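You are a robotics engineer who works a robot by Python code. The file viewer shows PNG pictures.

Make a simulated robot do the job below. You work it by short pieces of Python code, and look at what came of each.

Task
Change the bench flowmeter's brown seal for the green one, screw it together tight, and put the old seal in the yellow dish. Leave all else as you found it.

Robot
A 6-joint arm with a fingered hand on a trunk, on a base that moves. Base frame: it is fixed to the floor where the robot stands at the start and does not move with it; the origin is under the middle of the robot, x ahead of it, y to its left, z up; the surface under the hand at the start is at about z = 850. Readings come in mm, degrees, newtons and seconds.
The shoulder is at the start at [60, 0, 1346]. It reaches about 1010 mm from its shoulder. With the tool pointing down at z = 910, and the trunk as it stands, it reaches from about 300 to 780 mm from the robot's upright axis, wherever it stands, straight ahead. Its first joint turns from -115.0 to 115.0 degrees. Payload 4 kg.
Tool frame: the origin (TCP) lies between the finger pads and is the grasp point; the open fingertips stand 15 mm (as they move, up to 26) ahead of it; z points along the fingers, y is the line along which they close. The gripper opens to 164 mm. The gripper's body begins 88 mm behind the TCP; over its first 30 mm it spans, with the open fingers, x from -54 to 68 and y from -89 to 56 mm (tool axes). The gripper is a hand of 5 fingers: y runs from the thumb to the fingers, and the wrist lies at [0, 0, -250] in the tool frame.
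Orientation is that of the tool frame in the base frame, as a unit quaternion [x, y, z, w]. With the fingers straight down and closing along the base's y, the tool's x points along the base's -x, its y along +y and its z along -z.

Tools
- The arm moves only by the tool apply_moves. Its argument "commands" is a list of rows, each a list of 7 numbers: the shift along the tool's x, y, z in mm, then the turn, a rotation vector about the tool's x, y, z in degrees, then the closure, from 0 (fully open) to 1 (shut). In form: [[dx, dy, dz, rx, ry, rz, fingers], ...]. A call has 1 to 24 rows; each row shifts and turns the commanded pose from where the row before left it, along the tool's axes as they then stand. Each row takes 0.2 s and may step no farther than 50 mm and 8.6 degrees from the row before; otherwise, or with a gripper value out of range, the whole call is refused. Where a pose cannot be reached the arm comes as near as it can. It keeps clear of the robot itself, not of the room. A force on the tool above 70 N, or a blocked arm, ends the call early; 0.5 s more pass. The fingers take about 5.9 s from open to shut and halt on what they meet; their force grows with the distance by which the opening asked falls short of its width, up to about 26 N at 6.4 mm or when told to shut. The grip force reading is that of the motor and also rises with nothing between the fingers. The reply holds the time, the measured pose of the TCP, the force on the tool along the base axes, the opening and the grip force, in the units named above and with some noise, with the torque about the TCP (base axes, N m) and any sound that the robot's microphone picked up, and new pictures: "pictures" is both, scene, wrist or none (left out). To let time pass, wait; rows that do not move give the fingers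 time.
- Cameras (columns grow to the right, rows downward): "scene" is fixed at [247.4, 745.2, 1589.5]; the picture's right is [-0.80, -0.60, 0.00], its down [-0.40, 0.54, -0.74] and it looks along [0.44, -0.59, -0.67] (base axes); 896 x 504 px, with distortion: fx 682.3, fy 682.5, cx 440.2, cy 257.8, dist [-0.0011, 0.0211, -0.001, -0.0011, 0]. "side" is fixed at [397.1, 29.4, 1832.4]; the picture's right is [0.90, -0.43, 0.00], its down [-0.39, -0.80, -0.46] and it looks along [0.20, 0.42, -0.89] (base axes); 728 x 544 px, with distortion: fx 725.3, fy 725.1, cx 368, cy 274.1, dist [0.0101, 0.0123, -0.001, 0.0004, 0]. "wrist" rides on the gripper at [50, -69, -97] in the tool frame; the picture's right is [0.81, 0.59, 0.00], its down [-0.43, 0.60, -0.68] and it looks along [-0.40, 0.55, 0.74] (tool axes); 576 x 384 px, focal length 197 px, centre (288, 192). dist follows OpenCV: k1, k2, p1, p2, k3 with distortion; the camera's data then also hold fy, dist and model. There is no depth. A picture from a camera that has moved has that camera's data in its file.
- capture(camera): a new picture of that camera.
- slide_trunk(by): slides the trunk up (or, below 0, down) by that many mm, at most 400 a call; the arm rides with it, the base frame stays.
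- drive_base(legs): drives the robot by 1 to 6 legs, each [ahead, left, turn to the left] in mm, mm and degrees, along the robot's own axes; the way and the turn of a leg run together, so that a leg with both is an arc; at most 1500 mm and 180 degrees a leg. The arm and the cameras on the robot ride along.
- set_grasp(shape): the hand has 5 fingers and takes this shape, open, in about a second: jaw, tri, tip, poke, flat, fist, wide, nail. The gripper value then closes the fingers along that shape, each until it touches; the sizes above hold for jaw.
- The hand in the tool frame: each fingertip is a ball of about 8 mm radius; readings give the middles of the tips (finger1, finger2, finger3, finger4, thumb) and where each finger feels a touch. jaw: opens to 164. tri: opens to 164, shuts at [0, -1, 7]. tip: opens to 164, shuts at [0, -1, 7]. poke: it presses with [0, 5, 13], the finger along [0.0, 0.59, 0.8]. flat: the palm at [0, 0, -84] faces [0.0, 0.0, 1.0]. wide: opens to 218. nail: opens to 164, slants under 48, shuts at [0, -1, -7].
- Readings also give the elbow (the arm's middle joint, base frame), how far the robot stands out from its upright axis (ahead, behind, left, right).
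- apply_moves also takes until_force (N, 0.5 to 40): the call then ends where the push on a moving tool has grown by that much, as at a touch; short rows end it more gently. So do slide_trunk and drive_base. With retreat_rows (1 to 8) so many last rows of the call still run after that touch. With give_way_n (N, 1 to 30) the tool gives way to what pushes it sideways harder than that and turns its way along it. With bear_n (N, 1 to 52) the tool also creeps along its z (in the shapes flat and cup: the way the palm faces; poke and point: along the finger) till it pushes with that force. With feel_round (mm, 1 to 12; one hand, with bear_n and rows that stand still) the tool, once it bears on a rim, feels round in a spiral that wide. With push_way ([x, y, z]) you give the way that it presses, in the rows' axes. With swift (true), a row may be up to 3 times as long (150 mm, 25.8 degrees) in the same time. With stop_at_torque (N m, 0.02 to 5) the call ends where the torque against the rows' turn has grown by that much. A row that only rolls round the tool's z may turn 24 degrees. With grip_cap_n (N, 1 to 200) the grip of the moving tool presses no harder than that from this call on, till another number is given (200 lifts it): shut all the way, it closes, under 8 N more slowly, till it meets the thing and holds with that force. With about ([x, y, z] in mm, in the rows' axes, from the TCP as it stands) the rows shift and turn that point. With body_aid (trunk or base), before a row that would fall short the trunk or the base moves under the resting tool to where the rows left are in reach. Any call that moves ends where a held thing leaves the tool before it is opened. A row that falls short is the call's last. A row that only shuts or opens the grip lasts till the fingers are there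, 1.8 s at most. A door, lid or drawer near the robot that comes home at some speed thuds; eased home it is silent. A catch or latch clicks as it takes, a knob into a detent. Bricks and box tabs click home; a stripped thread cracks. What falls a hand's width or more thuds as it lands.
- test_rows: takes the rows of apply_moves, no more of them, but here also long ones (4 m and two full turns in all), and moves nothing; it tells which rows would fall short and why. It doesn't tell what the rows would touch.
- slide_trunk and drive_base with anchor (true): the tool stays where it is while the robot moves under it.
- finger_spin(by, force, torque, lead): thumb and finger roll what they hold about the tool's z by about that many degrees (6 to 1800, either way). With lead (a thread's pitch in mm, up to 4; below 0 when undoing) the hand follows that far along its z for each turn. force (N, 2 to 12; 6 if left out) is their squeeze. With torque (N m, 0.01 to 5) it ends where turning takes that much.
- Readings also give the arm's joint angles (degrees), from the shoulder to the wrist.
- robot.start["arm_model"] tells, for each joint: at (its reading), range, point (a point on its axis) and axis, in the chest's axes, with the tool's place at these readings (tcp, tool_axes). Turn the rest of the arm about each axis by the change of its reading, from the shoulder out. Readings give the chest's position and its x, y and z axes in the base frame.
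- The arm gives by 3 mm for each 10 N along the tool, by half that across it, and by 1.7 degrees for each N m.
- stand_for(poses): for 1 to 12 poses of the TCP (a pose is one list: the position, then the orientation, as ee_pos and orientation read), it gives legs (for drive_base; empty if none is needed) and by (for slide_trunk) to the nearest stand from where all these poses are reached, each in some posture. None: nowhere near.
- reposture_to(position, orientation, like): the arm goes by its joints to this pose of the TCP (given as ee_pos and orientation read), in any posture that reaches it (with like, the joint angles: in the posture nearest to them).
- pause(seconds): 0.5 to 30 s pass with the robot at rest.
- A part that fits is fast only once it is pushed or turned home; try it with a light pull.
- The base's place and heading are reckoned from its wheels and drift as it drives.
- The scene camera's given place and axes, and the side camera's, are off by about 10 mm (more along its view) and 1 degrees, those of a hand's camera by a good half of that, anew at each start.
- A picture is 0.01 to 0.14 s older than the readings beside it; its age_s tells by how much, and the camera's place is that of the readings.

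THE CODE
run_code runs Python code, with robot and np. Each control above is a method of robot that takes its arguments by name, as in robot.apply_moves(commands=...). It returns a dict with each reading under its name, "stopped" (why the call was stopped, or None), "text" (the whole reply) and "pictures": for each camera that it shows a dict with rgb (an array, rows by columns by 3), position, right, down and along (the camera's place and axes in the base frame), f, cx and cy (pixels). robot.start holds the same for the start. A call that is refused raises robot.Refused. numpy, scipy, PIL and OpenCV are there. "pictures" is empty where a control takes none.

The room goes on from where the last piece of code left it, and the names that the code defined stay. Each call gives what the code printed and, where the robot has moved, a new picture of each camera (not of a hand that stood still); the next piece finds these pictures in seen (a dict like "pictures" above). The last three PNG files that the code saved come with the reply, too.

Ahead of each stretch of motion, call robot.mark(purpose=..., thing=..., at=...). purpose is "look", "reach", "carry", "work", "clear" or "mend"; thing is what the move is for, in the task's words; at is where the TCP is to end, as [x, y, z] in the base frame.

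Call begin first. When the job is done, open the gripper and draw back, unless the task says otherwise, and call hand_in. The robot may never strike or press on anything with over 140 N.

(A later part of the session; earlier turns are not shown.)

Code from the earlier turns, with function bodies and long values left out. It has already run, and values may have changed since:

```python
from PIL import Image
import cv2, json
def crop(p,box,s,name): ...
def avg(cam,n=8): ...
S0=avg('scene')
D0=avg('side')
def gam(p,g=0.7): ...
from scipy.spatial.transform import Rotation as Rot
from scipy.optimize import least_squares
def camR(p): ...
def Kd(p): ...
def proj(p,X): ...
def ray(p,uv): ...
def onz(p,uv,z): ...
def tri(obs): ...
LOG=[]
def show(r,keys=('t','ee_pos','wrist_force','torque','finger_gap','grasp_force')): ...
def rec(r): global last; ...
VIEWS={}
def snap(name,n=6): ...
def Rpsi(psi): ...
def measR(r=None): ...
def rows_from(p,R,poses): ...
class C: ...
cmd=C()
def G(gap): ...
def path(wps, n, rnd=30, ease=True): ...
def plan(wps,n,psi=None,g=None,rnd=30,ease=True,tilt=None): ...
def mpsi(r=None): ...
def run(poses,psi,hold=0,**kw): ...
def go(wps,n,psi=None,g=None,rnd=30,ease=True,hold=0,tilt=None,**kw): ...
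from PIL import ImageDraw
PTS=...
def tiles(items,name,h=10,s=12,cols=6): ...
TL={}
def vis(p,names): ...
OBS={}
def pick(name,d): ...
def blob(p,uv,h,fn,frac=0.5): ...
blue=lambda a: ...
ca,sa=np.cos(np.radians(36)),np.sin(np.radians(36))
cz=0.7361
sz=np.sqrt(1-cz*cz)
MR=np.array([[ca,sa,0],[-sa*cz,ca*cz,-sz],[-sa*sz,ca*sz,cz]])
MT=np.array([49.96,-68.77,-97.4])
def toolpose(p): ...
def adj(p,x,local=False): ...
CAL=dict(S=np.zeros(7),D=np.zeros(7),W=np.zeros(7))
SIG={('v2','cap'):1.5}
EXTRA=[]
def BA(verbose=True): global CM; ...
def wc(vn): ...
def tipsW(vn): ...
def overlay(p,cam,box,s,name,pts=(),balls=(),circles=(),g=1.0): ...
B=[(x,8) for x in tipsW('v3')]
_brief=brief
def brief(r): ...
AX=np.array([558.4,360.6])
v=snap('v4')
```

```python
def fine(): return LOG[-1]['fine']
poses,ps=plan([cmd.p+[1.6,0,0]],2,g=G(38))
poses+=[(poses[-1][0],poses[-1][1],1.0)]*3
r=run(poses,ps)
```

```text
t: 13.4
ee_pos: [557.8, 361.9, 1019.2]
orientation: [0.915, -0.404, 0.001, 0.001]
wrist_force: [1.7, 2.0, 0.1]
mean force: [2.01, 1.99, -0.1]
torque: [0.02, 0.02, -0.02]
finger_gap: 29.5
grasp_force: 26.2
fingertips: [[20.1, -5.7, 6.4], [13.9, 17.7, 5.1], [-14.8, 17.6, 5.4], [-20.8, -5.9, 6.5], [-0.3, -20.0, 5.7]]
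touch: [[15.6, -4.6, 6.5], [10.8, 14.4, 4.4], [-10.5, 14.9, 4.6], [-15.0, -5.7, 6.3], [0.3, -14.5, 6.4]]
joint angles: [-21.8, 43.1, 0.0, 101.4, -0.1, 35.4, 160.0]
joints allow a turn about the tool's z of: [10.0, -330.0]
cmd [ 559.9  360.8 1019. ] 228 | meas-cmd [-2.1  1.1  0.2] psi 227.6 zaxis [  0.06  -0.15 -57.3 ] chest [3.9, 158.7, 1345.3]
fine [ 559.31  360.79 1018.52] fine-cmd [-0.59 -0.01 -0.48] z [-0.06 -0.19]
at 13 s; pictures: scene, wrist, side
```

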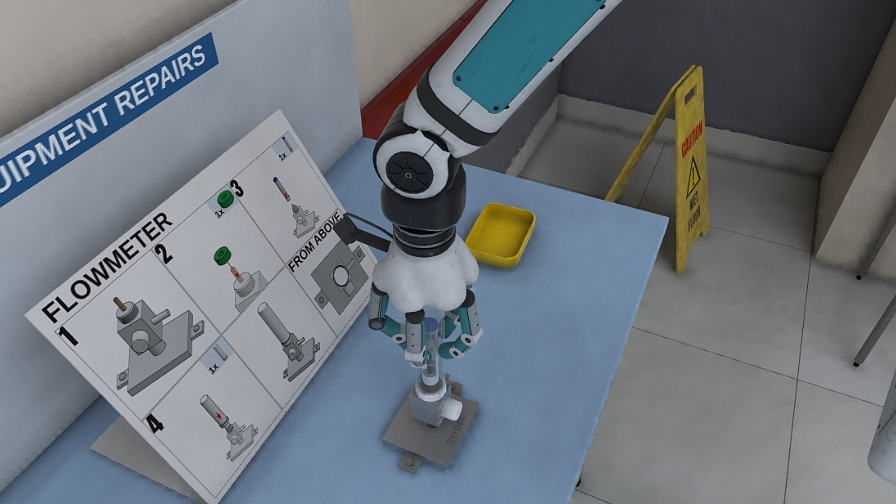

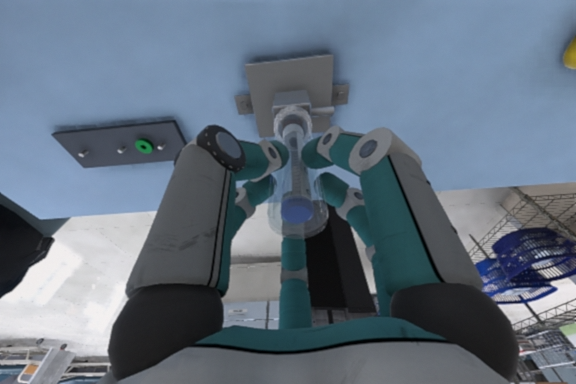

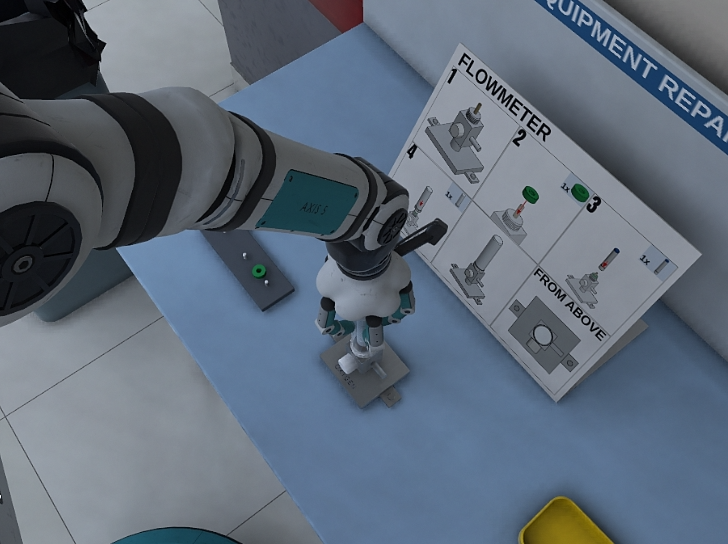

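```python
v=snap('v5')
robot.mark(purpose='work',thing='flowmeter cover',at=[*AX,1022])
r=go([cmd.p+[0,0,0.6]],12,psi=228-100,ease=False); v=snap('v6')
def side2(a,b,box,s,name,cam='scene',g=0.8):
    ims=[crop(gam(VIEWS[k][cam],g),box,s,'tmp.jpg') for k in (a,b)]; o=Image.new('RGB',(ims[0].width*2,ims[0].height)); o.paste(ims[0],(0,0)); o.paste(ims[1],(ims[0].width,0)); o.save(name)
side2('v5','v6',(240,60,350,250),5,'a.png','wrist'); side2('v5','v6',(395,330,475,435),7,'b.png')
```

```text
t: 16.3
ee_pos: [557.5, 361.8, 1018.0]
orientation: [0.899, 0.438, -0.003, -0.002]
wrist_force: [-1.1, 2.8, -0.1]
torque: [-0.08, 0.06, -0.06]
finger_gap: 30.3
grasp_force: 26.3
fingertips: [[19.7, -7.1, 6.4], [12.2, 17.7, 4.5], [-14.8, 16.5, 4.8], [-20.0, -7.8, 5.9], [0.4, -19.9, 4.7]]
touch: [[13.2, -5.1, 6.4], [9.0, 13.3, 3.7], [-12.8, 14.7, 5.4], [-15.6, -6.5, 5.4], [-0.4, -15.5, 4.9]]
joint angles: [-21.8, 43.1, 0.0, 101.3, 0.3, 35.8, 60.0]
joints allow a turn about the tool's z of: [110.0, -230.0]
cmd [ 559.9  360.8 1019.6] 128 | meas-cmd [-2.4  1.  -1.6] psi 128.0 zaxis [ -0.41   0.06 -57.3 ] chest [3.5, 158.9, 1345.3]
fine [ 558.24  361.92 1018.37] fine-cmd [-1.66  1.12 -1.23] z [-0.41 -0.03]
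at 16 s; pictures: scene, wrist, side, a.png, b.png
```

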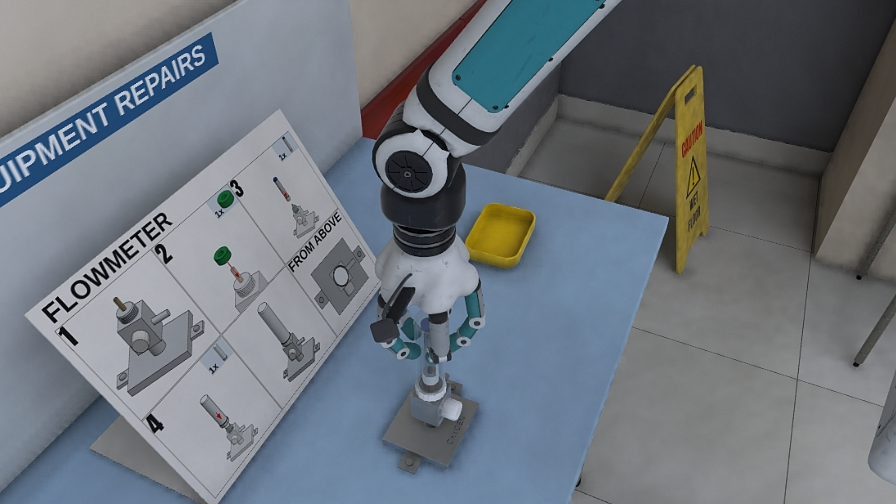

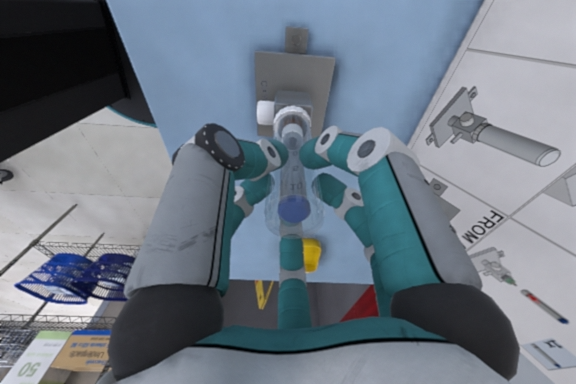

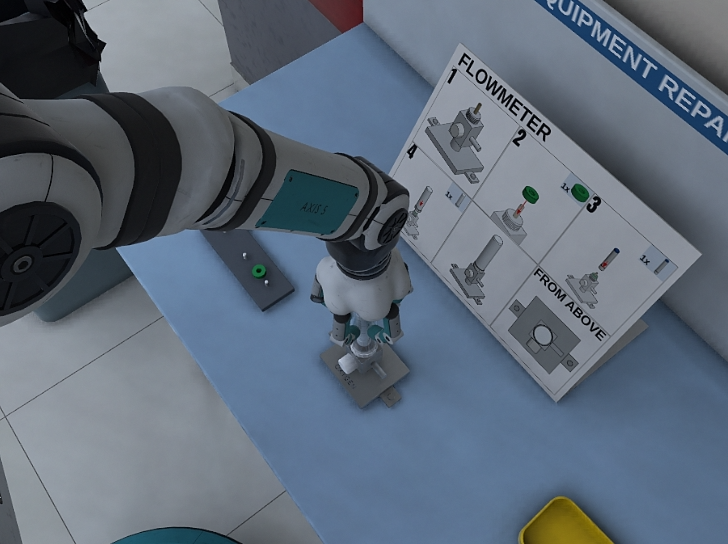

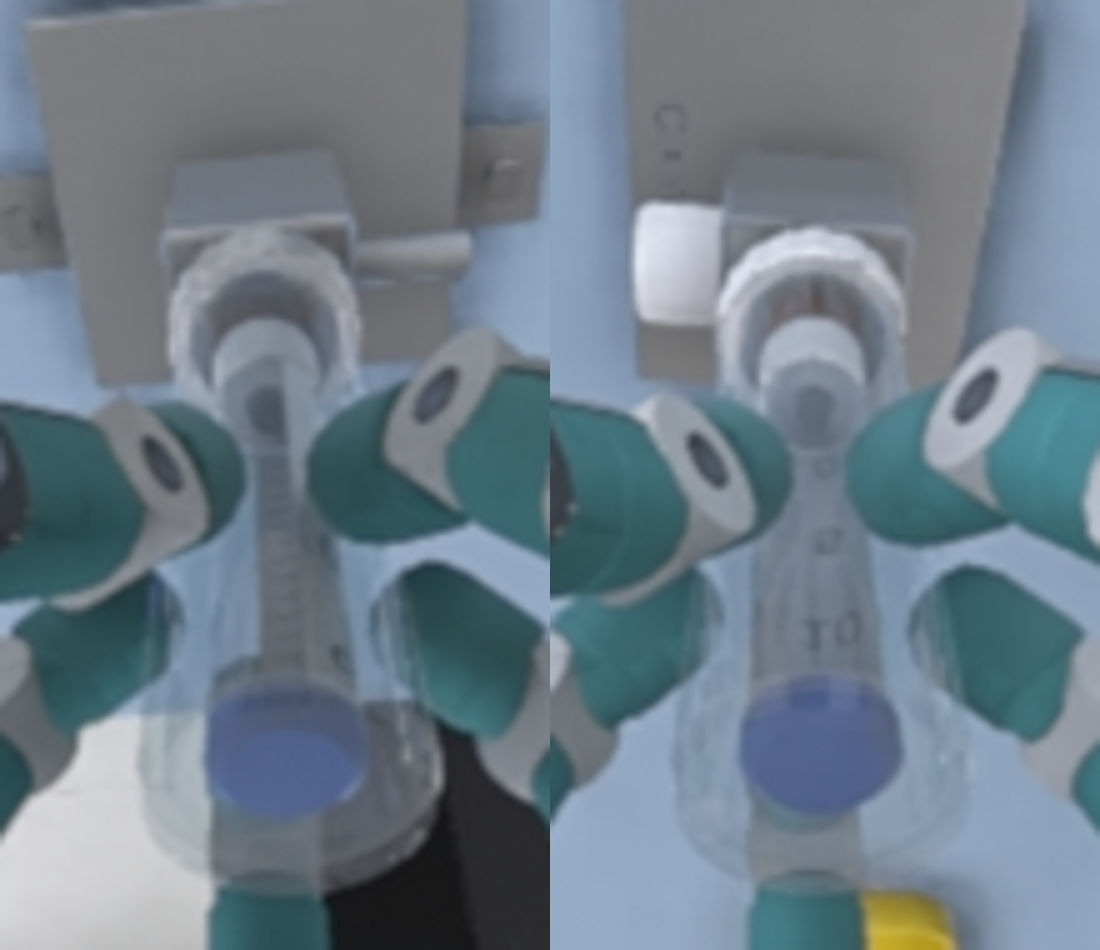

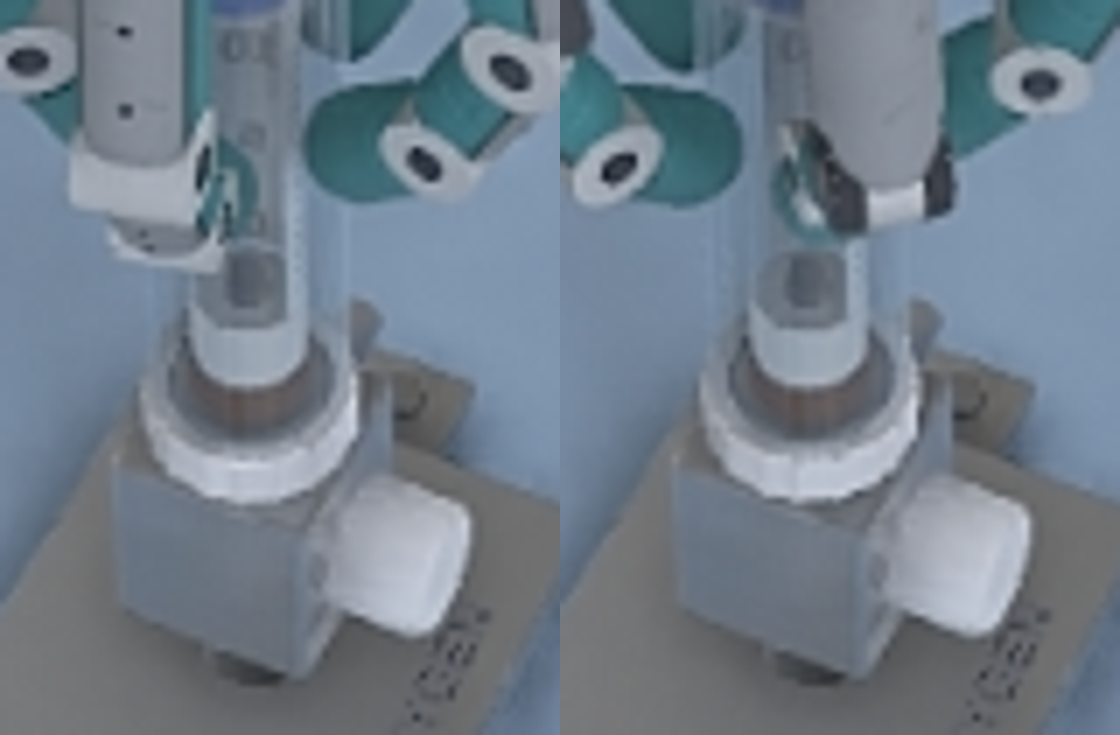

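```python
r=go([cmd.p+[0,0.3,1.2]],13,psi=17,ease=False); v=snap('v7')
r=go([cmd.p+[0,0,1.8]],14,psi=-98,ease=False,hold=2); v=snap('v8')
side2('v7','v8',(240,60,350,250),5,'a.png','wrist'); side2('v5','v8',(395,330,475,435),7,'b.png')
```

```text
t: 19.4
ee_pos: [555.5, 359.5, 1020.8]
orientation: [0.147, 0.989, -0.003, -0.002]
wrist_force: [-3.6, -2.1, -1.9]
torque: [-0.05, -0.09, -0.04]
finger_gap: 30.4
grasp_force: 25.5
fingertips: [[19.7, -7.1, 6.4], [12.5, 17.0, 4.5], [-14.8, 16.5, 4.8], [-20.8, -8.4, 6.3], [-0.6, -20.8, 5.3]]
touch: [[13.6, -5.9, 6.1], [9.7, 13.7, 5.2], [-10.6, 13.9, 5.1], [-16.0, -7.1, 6.3], [-0.5, -16.2, 4.7]]
joint angles: [-21.8, 43.0, 0.0, 101.6, -0.2, 35.7, -50.7]
joints allow a turn about the tool's z of: [220.0, -120.0]
cmd [ 559.9  361.1 1020.8] 17 | meas-cmd [-4.4 -1.6 -0. ] psi 16.9 zaxis [ -0.28  -0.31 -57.3 ] chest [1.9, 158.0, 1345.3]
fine [ 556.96  357.9  1018.32] fine-cmd [-2.94 -3.2  -2.48] z [-0.19 -0.3 ]
t: 23.1
ee_pos: [558.2, 358.6, 1020.7]
orientation: [0.753, -0.658, 0.0, 0.001]
wrist_force: [2.6, 0.4, -7.0]
mean force: [2.02, -1.08, -6.94]
torque: [0.09, -0.01, 0.02]
finger_gap: 30.1
grasp_force: 26.1
fingertips: [[18.0, -7.8, 6.1], [12.5, 17.0, 4.5], [-13.6, 17.2, 5.2], [-20.8, -8.4, 6.3], [0.9, -20.6, 6.1]]
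touch: [[14.4, -6.5, 6.5], [9.0, 13.8, 5.3], [-10.6, 13.4, 4.7], [-15.9, -7.3, 5.6], [-0.8, -16.7, 5.7]]
joint angles: [-21.7, 42.6, 0.0, 101.9, -0.1, 35.4, -165.7]
joints allow a turn about the tool's z of: [340.0, 0.0]
cmd [ 559.9  361.1 1022.6] -98 | meas-cmd [-1.7 -2.5 -1.9] psi -97.7 zaxis [ -0.08  -0.09 -57.3 ] chest [3.4, 158.7, 1345.9]
fine [ 559.3   358.84 1021.11] fine-cmd [-0.6  -2.26 -1.49] z [-0.05 -0.07]
at 23 s; pictures: scene, wrist, side, a.png, b.png
```

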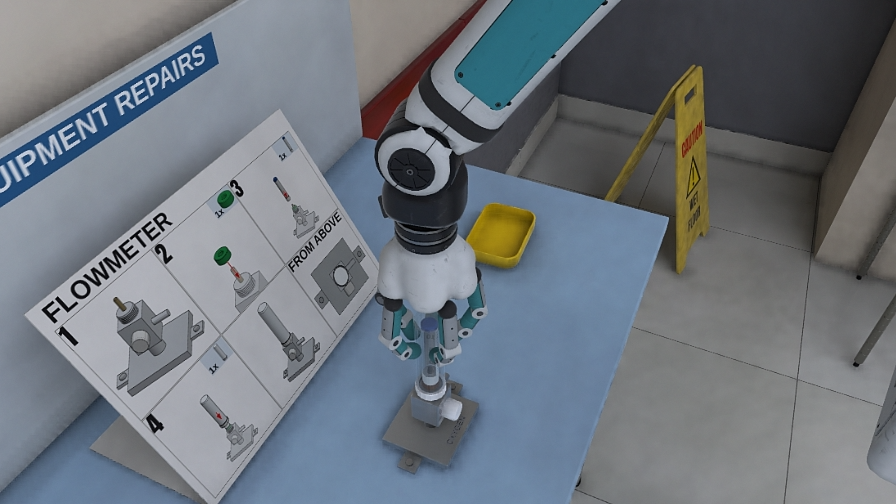

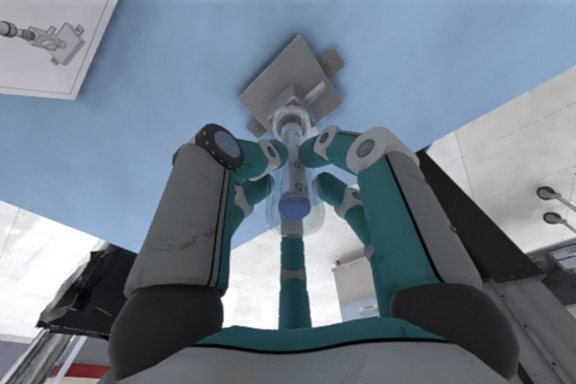

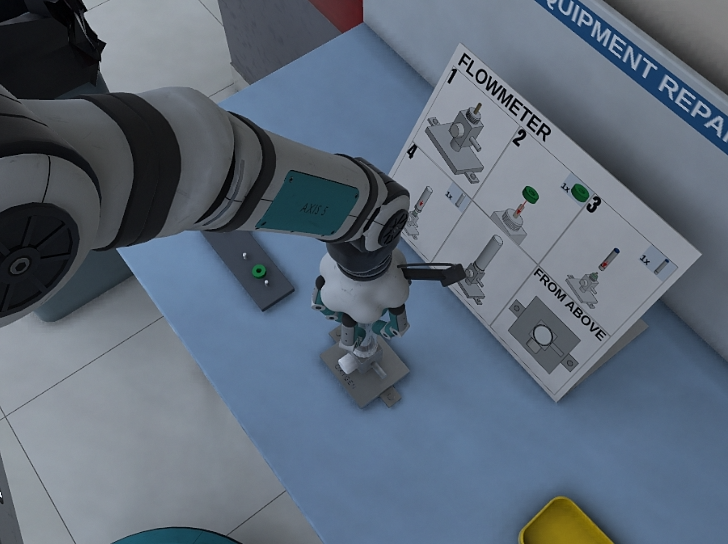

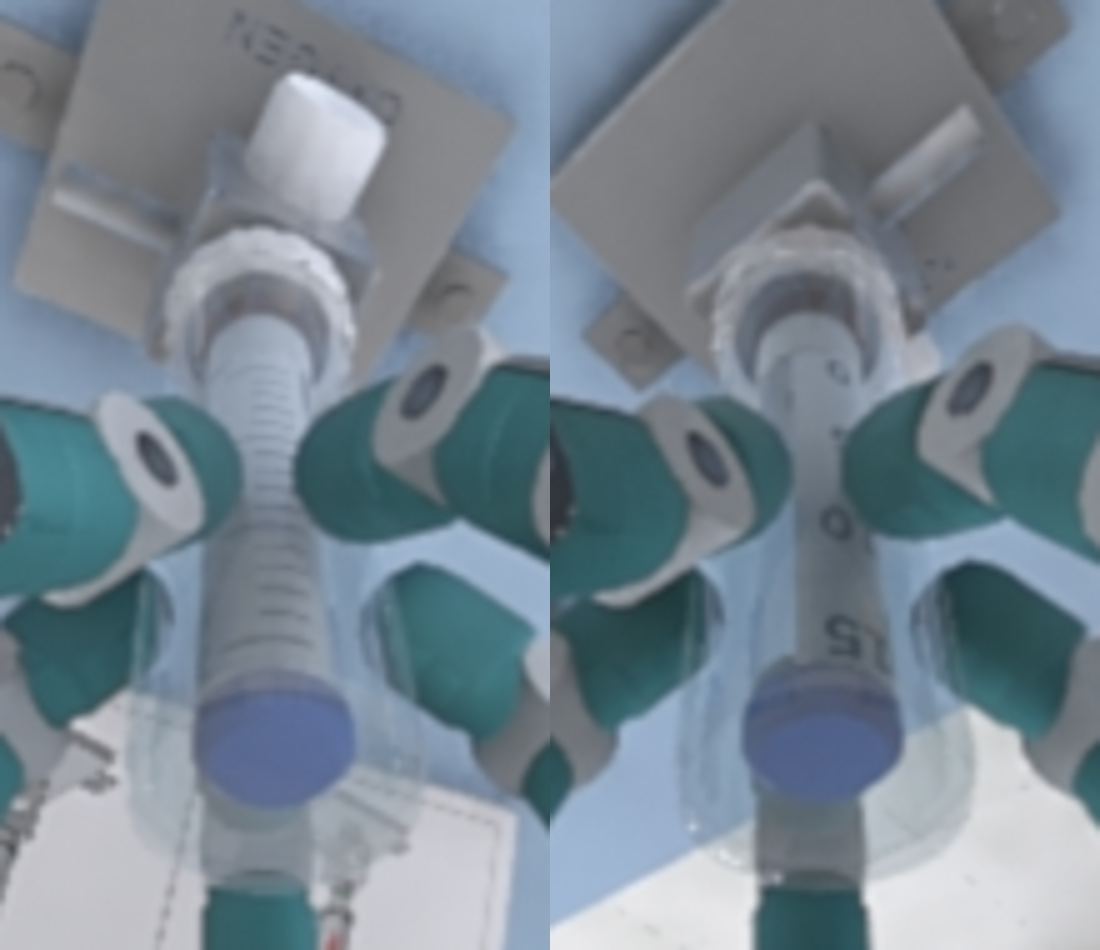

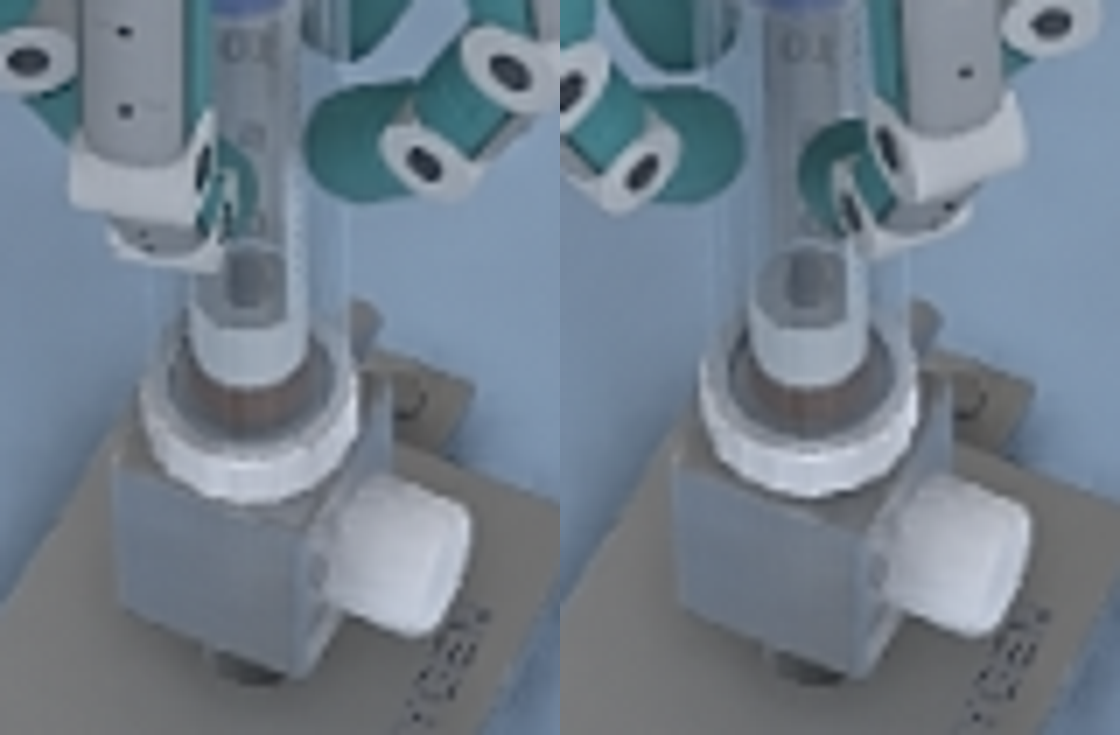

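```python
def roll_poses(psi,n,g):
    u=np.arange(1,n+1)/n
    return [(cmd.p.copy(),cmd.R*Rot.from_euler('z',(psi-cmd.psi)*k,degrees=True),g) for k in u]
_rows_from=rows_from
def rows_from(p,R,poses): return [[round(x,4)+0.0 for x in row] for row in _rows_from(p,R,poses)]
poses=[(cmd.p.copy(),cmd.R,G(41))]+roll_poses(228,14,G(41)); poses+=[(poses[-1][0],poses[-1][1],1.0)]*3
r=run(poses,228)
```

```text
t: 30.2
ee_pos: [557.6, 360.1, 1022.5]
orientation: [0.913, -0.407, -0.001, -0.001]
wrist_force: [-0.1, -1.3, -2.8]
mean force: [-0.42, -0.37, -0.57]
torque: [0.0, 0.06, 0.01]
finger_gap: 30.3
grasp_force: 25.6
fingertips: [[20.3, -5.6, 6.7], [11.6, 16.7, 6.4], [-13.5, 18.5, 6.9], [-21.7, -7.4, 6.1], [0.9, -20.6, 6.1]]
touch: [[15.0, -5.0, 5.6], [8.6, 14.3, 5.4], [-10.5, 15.5, 6.4], [-15.8, -5.1, 6.7], [-0.1, -16.5, 5.6]]
joint angles: [-21.7, 42.6, 0.0, 101.7, 0.4, 35.6, 159.9]
joints allow a turn about the tool's z of: [10.0, -330.0]
cmd [ 559.9  361.1 1022.6] 228 | meas-cmd [-2.3 -1.  -0.1] psi 228.1 zaxis [ -0.06   0.15 -57.3 ] chest [3.5, 157.7, 1345.5]
fine [ 558.88  359.37 1023.15] fine-cmd [-1.02 -1.73  0.55] z [-0.05  0.12]
at 30 s; pictures: scene, wrist, side
```

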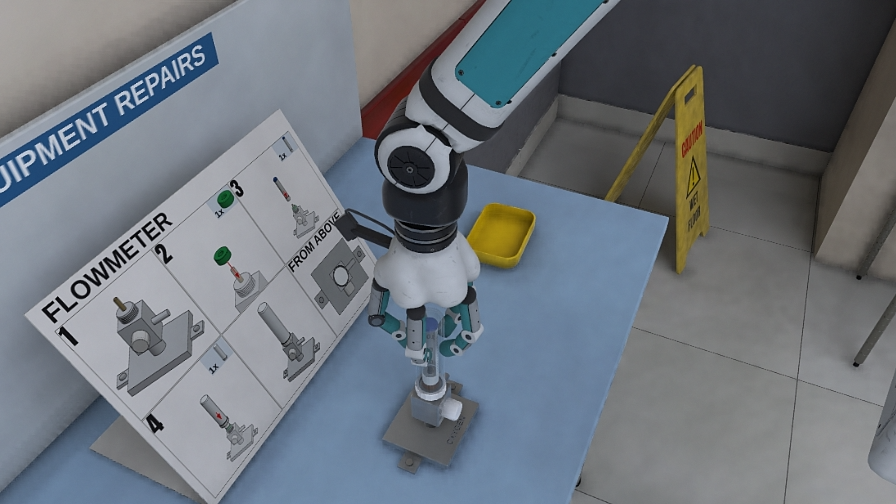

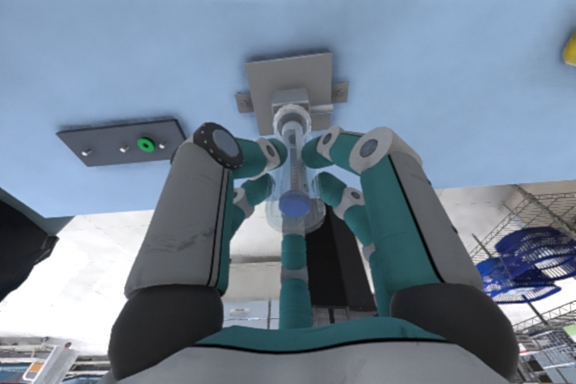

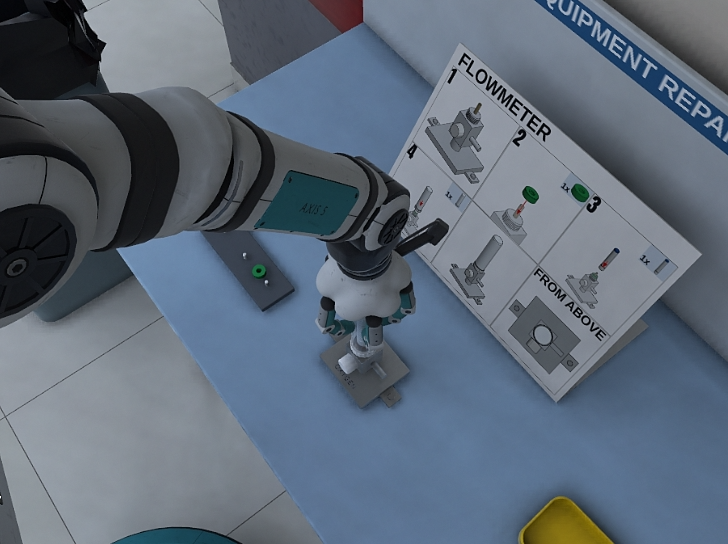

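```python
v=snap('v9')
r=go([cmd.p+[0,0,2.6]],20,psi=62,ease=False,hold=2); v=snap('v10')
if r['mean force'][2]<-2.5:
    r=go([cmd.p+[0,0,1.2]],19,psi=-98,ease=False,hold=2); v=snap('v11')
k=list(VIEWS)[-1]
side2('v9',k,(240,60,350,250),5,'a.png','wrist'); side2('v9',k,(395,330,475,435),7,'b.png')
```

```text
t: 34.8
ee_pos: [557.1, 360.1, 1023.2]
orientation: [0.513, 0.858, -0.003, -0.001]
wrist_force: [-4.4, 2.0, -5.7]
mean force: [-4.83, 2.78, -5.86]
torque: [-0.01, 0.01, -0.06]
finger_gap: 30.3
grasp_force: 25.7
fingertips: [[20.3, -5.6, 6.7], [12.2, 18.3, 5.9], [-13.6, 17.0, 5.8], [-20.4, -7.6, 5.6], [0.2, -20.4, 5.4]]
touch: [[15.3, -5.0, 5.9], [8.3, 13.9, 6.1], [-9.8, 14.6, 6.4], [-16.1, -6.4, 5.8], [1.3, -16.4, 4.5]]
joint angles: [-21.7, 42.5, 0.0, 101.6, 0.1, 36.2, -6.3]
joints allow a turn about the tool's z of: [170.0, -160.0]
cmd [ 559.9  361.1 1025.2] 62 | meas-cmd [-2.8 -1.  -2. ] psi 61.8 zaxis [ -0.27  -0.24 -57.3 ] chest [2.0, 158.2, 1345.8]
fine [ 556.4   360.75 1023.99] fine-cmd [-3.5  -0.35 -1.21] z [-0.31 -0.21]
t: 39.1
ee_pos: [559.0, 359.8, 1025.6]
orientation: [0.754, -0.657, -0.001, 0.002]
wrist_force: [-1.5, -1.8, -7.2]
mean force: [-1.39, -1.79, -8.09]
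torque: [0.0, 0.02, -0.05]
finger_gap: 30.2
grasp_force: 25.6
fingertips: [[20.3, -5.6, 6.7], [12.2, 18.3, 5.9], [-12.3, 17.3, 6.2], [-20.8, -6.9, 6.2], [0.2, -20.4, 5.4]]
touch: [[14.8, -5.0, 5.0], [9.1, 13.8, 6.3], [-9.6, 14.9, 6.0], [-16.3, -4.7, 6.2], [0.6, -15.7, 5.5]]
joint angles: [-21.7, 42.3, 0.0, 101.6, 0.2, 36.2, -165.8]
joints allow a turn about the tool's z of: [330.0, 0.0]
cmd [ 559.9  361.1 1026.4] -98 | meas-cmd [-0.9 -1.3 -0.8] psi -97.9 zaxis [ -0.24  -0.1  -57.3 ] chest [3.8, 158.9, 1345.9]
fine [ 558.87  357.16 1024.47] fine-cmd [-1.03 -3.94 -1.93] z [-0.41 -0.1 ]
at 39 s; pictures: scene, wrist, side, a.png, b.png
```

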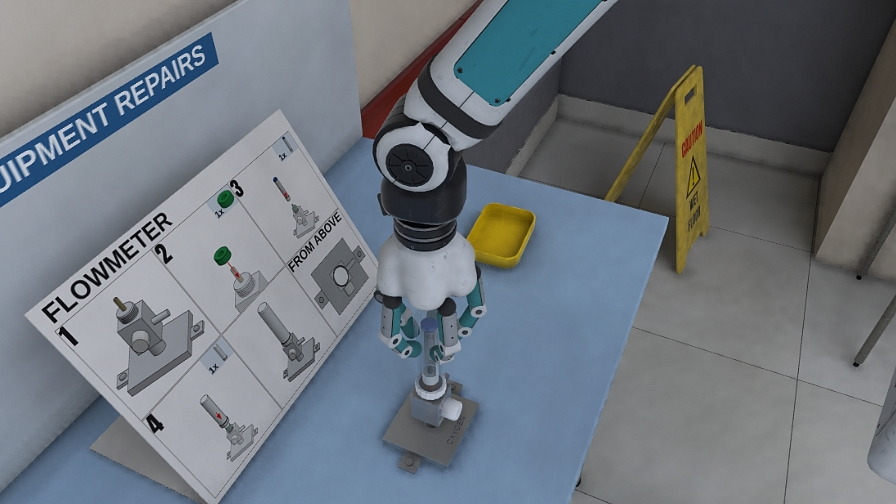

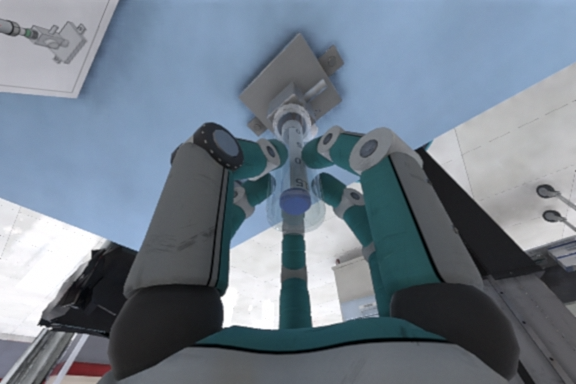

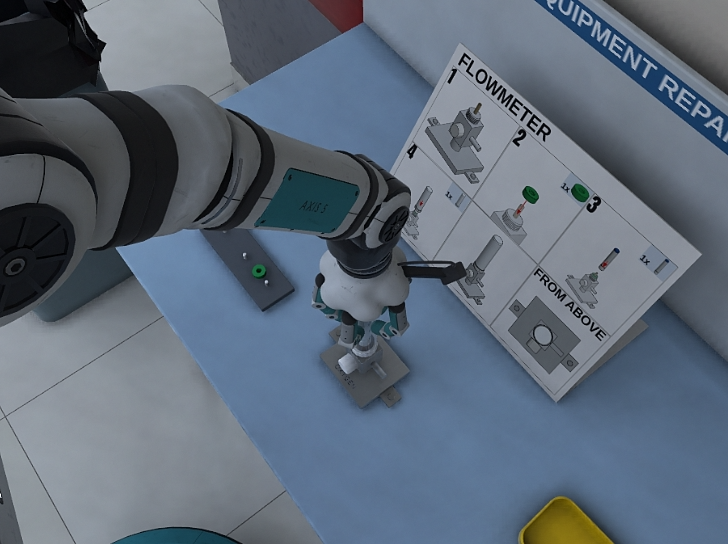

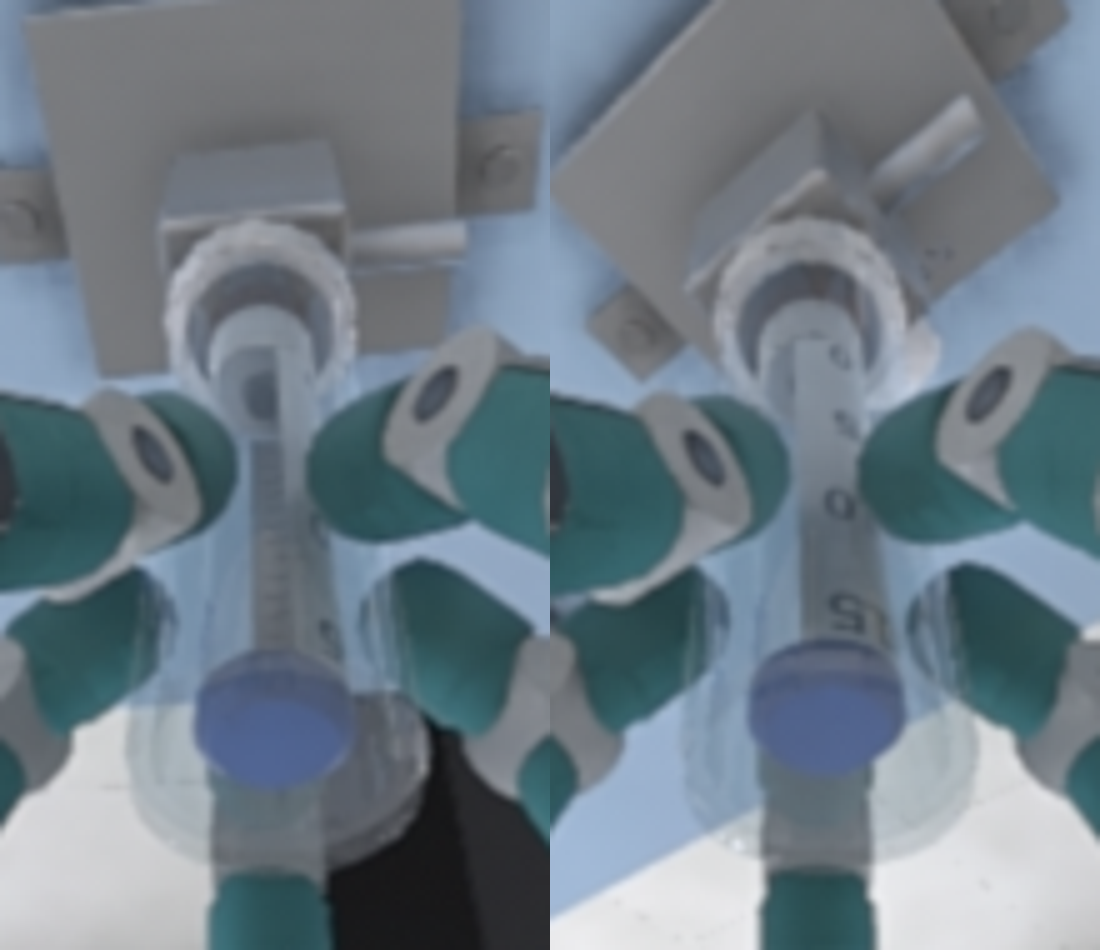

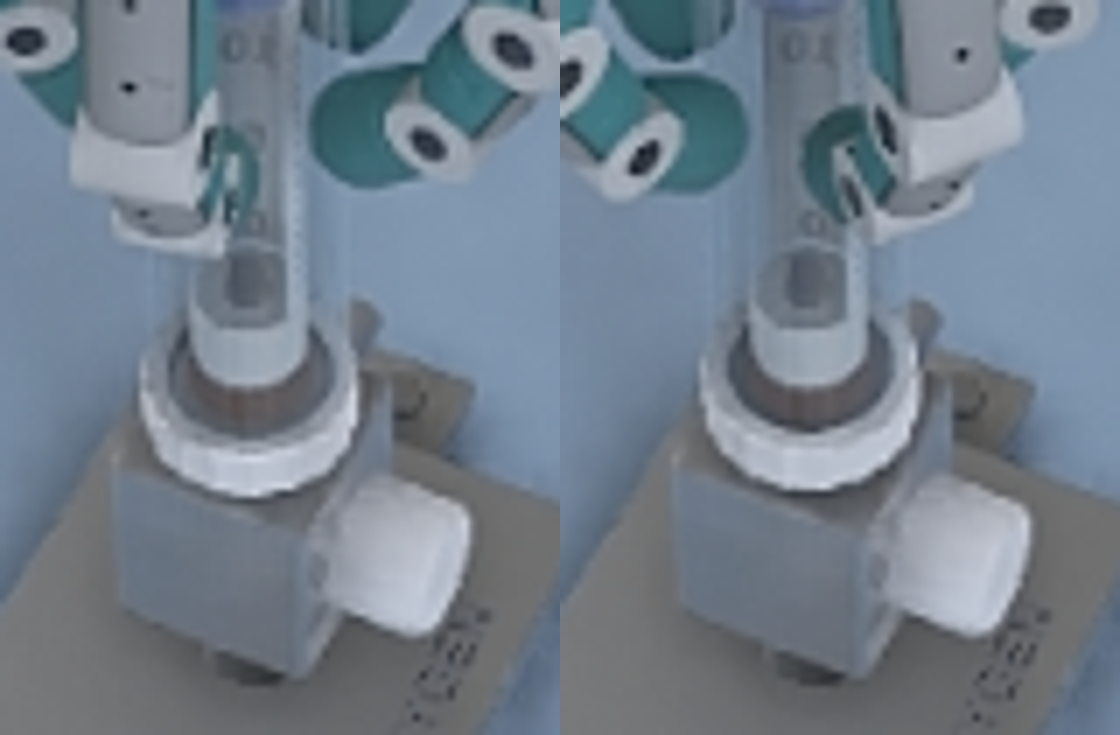

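```python
def regrip(psi_to,dz=0.0,gap=41):
    sg=np.sign(psi_to-cmd.psi); p1=cmd.p+[0,0,dz]; Rz=lambda a:cmd.R*Rot.from_euler('z',a,degrees=True)
    poses=[(cmd.p.copy(),cmd.R,G(gap)),(p1,Rz(8*sg),G(gap))]
    rest=psi_to-cmd.psi-8*sg; n=int(np.ceil(abs(rest)/23.5))
    poses+=[(p1,Rz(8*sg+rest*(i+1)/n),G(gap)) for i in range(n)]
    poses+=[(p1,poses[-1][1],1.0)]
    return run(poses,psi_to)
def stroke(psi_to,dz,step=18,hold=2,**kw):
    sg=np.sign(psi_to-cmd.psi); p1=cmd.p+[0,0,dz]; Rz=lambda a:cmd.R*Rot.from_euler('z',a,degrees=True)
    poses=[(p1,Rz(8*sg),cmd.g)]; rest=psi_to-cmd.psi-8*sg; n=int(np.ceil(abs(rest)/step))
    poses+=[(p1,Rz(8*sg+rest*(i+1)/n),cmd.g) for i in range(n)]
    return run(poses,psi_to,hold=hold,**kw)
def brief(r):
    p=robot.capture(camera='wrist')['pictures']['wrist']; t,R=toolpose(p); LOG[-1]['fine']=(t,R)
    known=('t:','ee_pos','orientation','wrist_force','mean force','torque','finger_gap','grasp_force','shape','fingertips','touch','joint','elbow','trunk travel','robot x','stands out','chest')
    for l in r['text'].split('\n'):
        if not l.startswith(known): print('  >>',l)
    print(f"t={r['t']} cmd={cmd.p} psi={cmd.psi:.1f}/{mpsi(r):.1f} ee-cmd={np.array(r['ee_pos'])-cmd.p} fine-cmd={t-cmd.p} tilt={R.apply([0,0,1])[:2]*57.3}\n   F={r['wrist_force']} mean={r.get('mean force')} T={r['torque']} gap={r['finger_gap']} gf={r['grasp_force']} q={r['joint angles']} chestz={r['chest position'][2]}")
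r=regrip(228,dz=-2.4)
r=stroke(118,2.0); v=snap('v12')
if r['mean force'][2]<-2.5:
    r=stroke(10,0.5); v=snap('v13')
    if r['mean force'][2]<-2.5:
        r=stroke(-98,0.5); v=snap('v14')
k=list(VIEWS)[-1]
side2('v11',k,(395,330,475,435),7,'b.png')
```

```text
t=45.3 cmd=[ 559.9  361.1 1024. ] psi=228.0/227.9 ee-cmd=[-0.8  0.5  1.9] fine-cmd=[-1.97 -1.41  2.2 ] tilt=[-0.25 -0.16]
   F=[-2.1, 0.2, 0.7] mean=None T=[0.0, 0.06, 0.03] gap=28.8 gf=25.9 q=[-21.8, 42.3, 0.0, 101.4, 0.0, 36.4, 160.2] chestz=1345.9
t=47.2 cmd=[ 559.9  361.1 1026. ] psi=118.0/118.2 ee-cmd=[-2.9 -0.4  1.1] fine-cmd=[-2.1  -1.09 -0.35] tilt=[-0.08 -0.07]
   F=[-4.6, 3.3, -0.5] mean=[-3.72, 2.92, 0.44] T=[0.04, 0.01, 0.03] gap=29.2 gf=26.3 q=[-21.7, 42.1, 0.0, 101.8, 0.1, 36.2, 50.1] chestz=1346.4
at 47 s; pictures: scene, wrist, side, b.png
```

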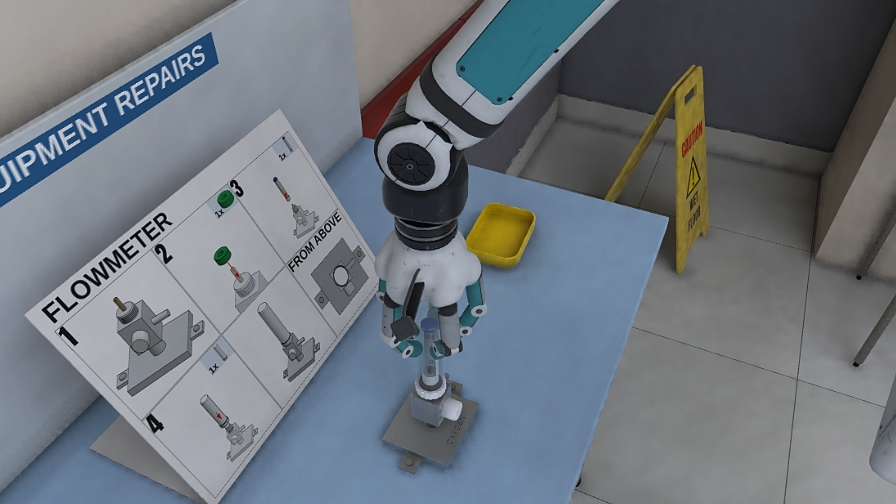

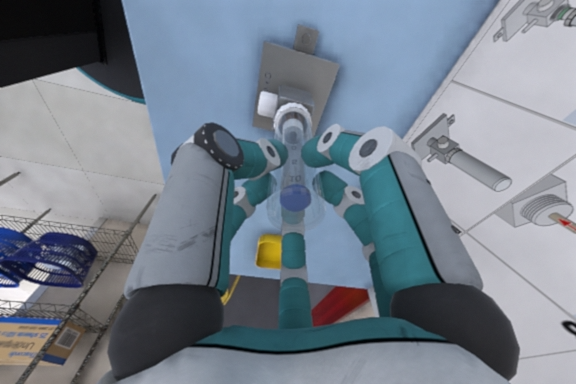

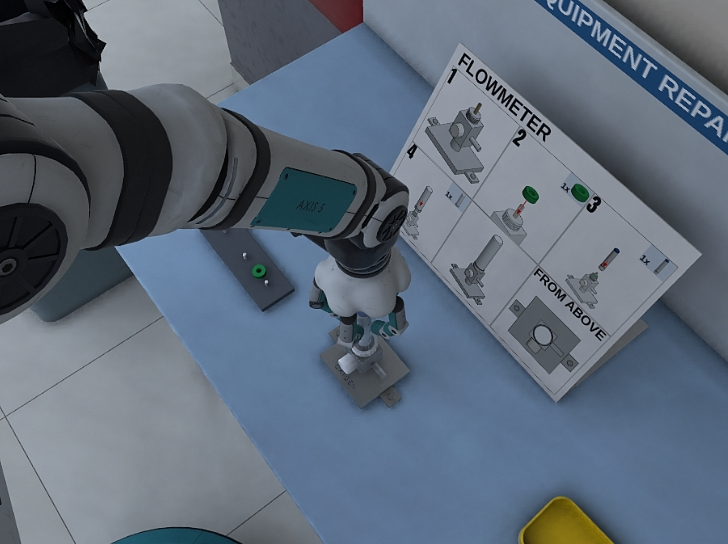

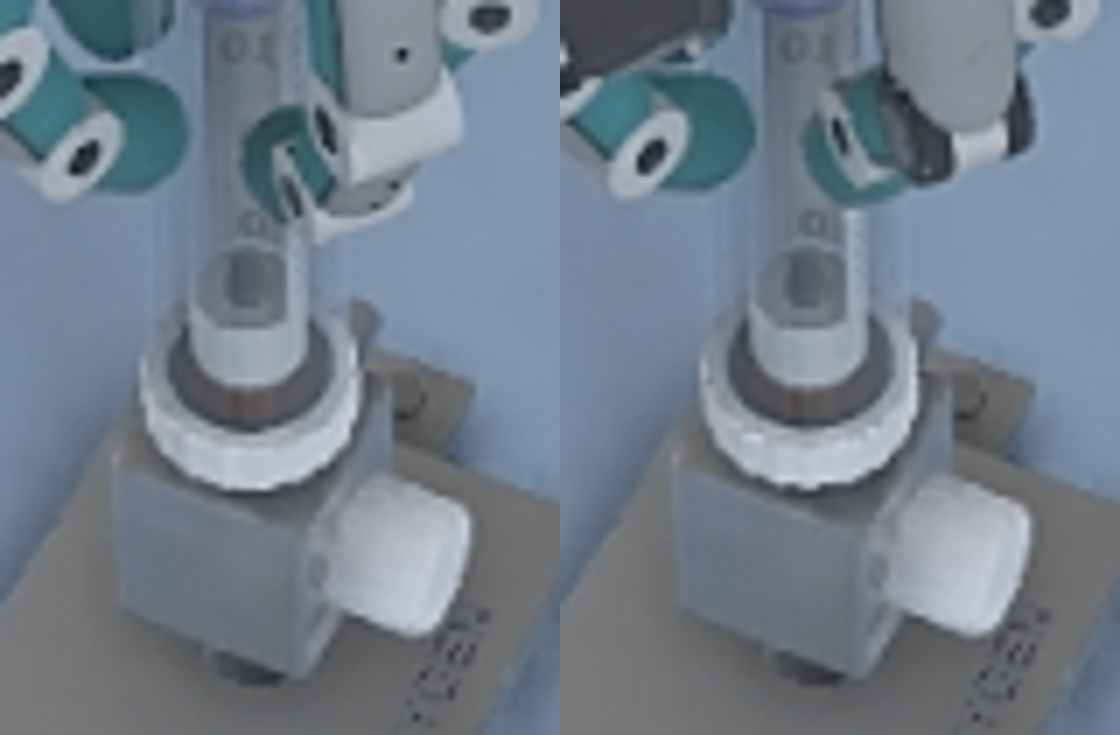

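```python
r=stroke(10,2.2); v=snap('v13')
if r['mean force'][2]<-2.5:
    r=stroke(-98,0.5); v=snap('v14')
k=list(VIEWS)[-1]
side2('v12',k,(395,330,475,435),7,'b.png')
```

```text
t=49.1 cmd=[ 559.9  361.1 1028.2] psi=10.0/9.9 ee-cmd=[-2.5 -1.3 -0.9] fine-cmd=[-2.79 -3.74 -0.86] tilt=[0.03 0.01]
   F=[-2.3, -3.6, -3.4] mean=[-1.94, -3.48, -4.14] T=[0.02, 0.03, -0.03] gap=29.2 gf=26.2 q=[-21.7, 41.9, 0.0, 102.0, 0.2, 36.0, -58.3] chestz=1345.7
t=51.2 cmd=[ 559.9  361.1 1028.7] psi=-98.0/-97.9 ee-cmd=[-1.4 -1.6  0.1] fine-cmd=[-0.04 -1.77 -0.79] tilt=[-0.34 -0.2 ]
   F=[-1.1, -2.2, -5.2] mean=[0.0, -2.09, -3.44] T=[-0.02, 0.08, -0.04] gap=29.3 gf=26.2 q=[-21.8, 42.1, 0.0, 101.5, 0.0, 36.6, -165.7] chestz=1345.7
at 51 s; pictures: scene, wrist, side, b.png
```

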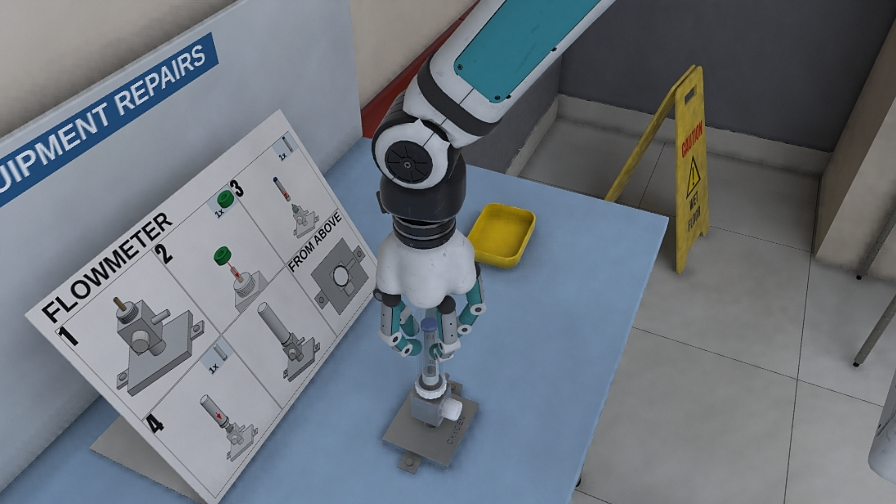

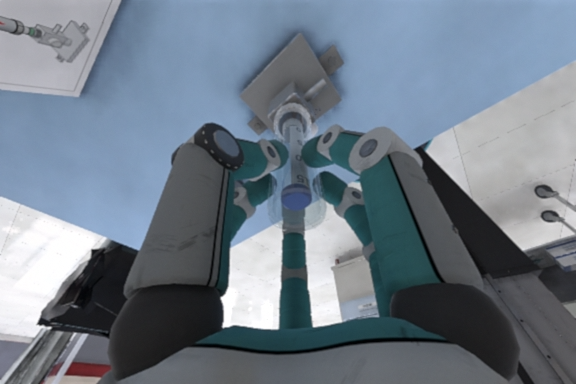

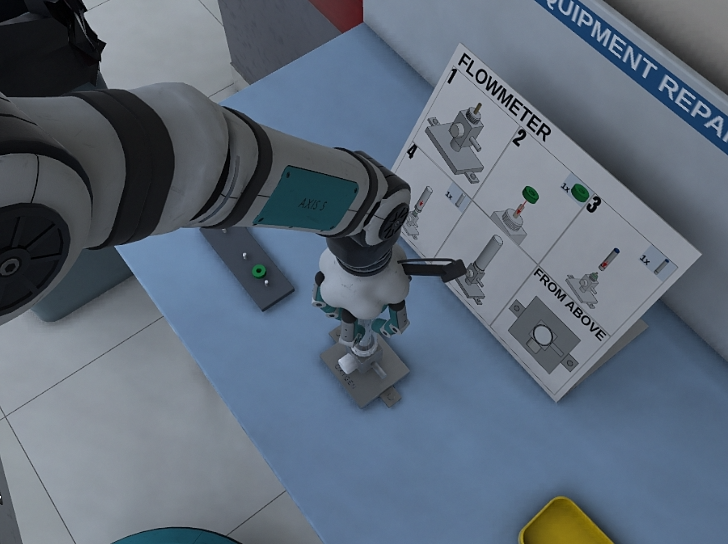

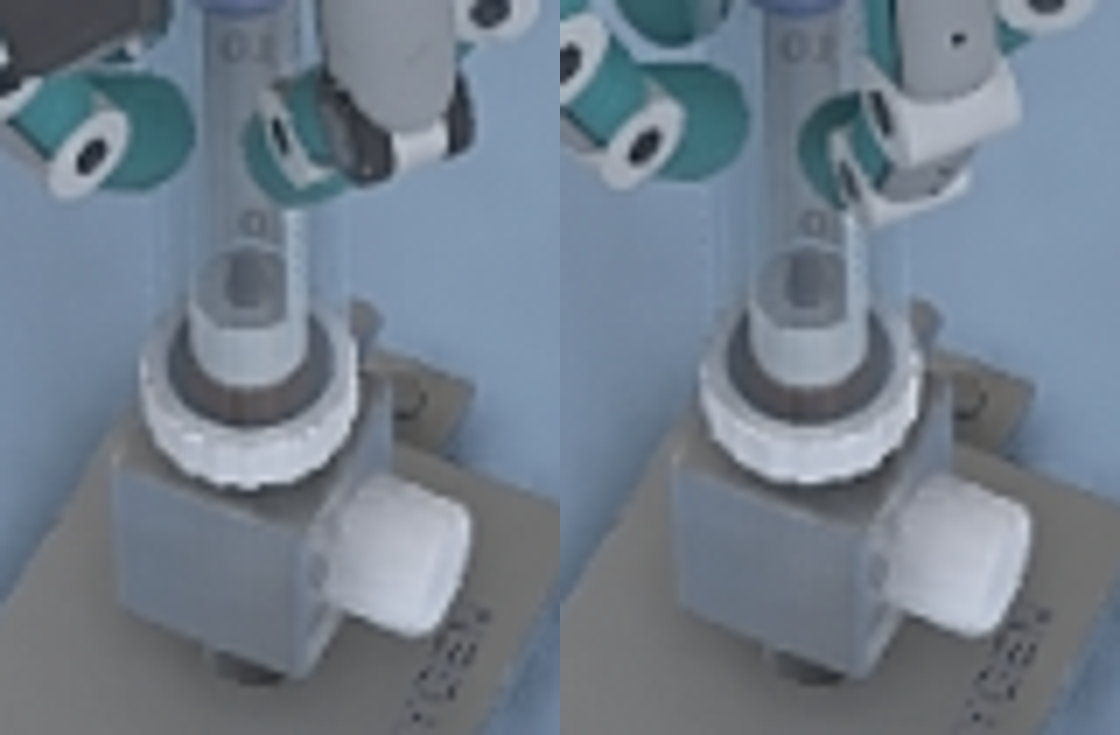

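```python
r=regrip(228,dz=0)
r=stroke(100,2.6); v=snap('v15')
if r['mean force'][2]<-2.5:
    r=stroke(-98,1.0); v=snap('v16')
k=list(VIEWS)[-1]
side2('v14',k,(395,330,475,435),7,'b.png')
```

```text
t=57.3 cmd=[ 559.9  361.1 1028.7] psi=228.0/227.8 ee-cmd=[-2.3 -1.6  0.3] fine-cmd=[-0.43 -1.1  -0.44] tilt=[-0.43 -0.09]
   F=[-0.3, 0.0, 0.2] mean=None T=[-0.01, 0.03, 0.03] gap=28.5 gf=26.1 q=[-21.7, 41.9, 0.0, 101.7, 0.2, 36.7, 159.7] chestz=1345.5
t=60.6 cmd=[ 559.9  361.1 1031.3] psi=100.0/99.8 ee-cmd=[-2.4 -0.7  0.3] fine-cmd=[-1.01 -1.49  1.42] tilt=[-0.19 -0.29]
   F=[1.5, -0.3, 2.8] mean=[0.03, -0.07, 0.64] T=[-0.03, -0.01, 0.0] gap=28.9 gf=25.7 q=[-21.8, 41.5, 0.0, 101.8, -0.1, 36.9, 32.1] chestz=1345.6
at 61 s; pictures: scene, wrist, side, b.png
```

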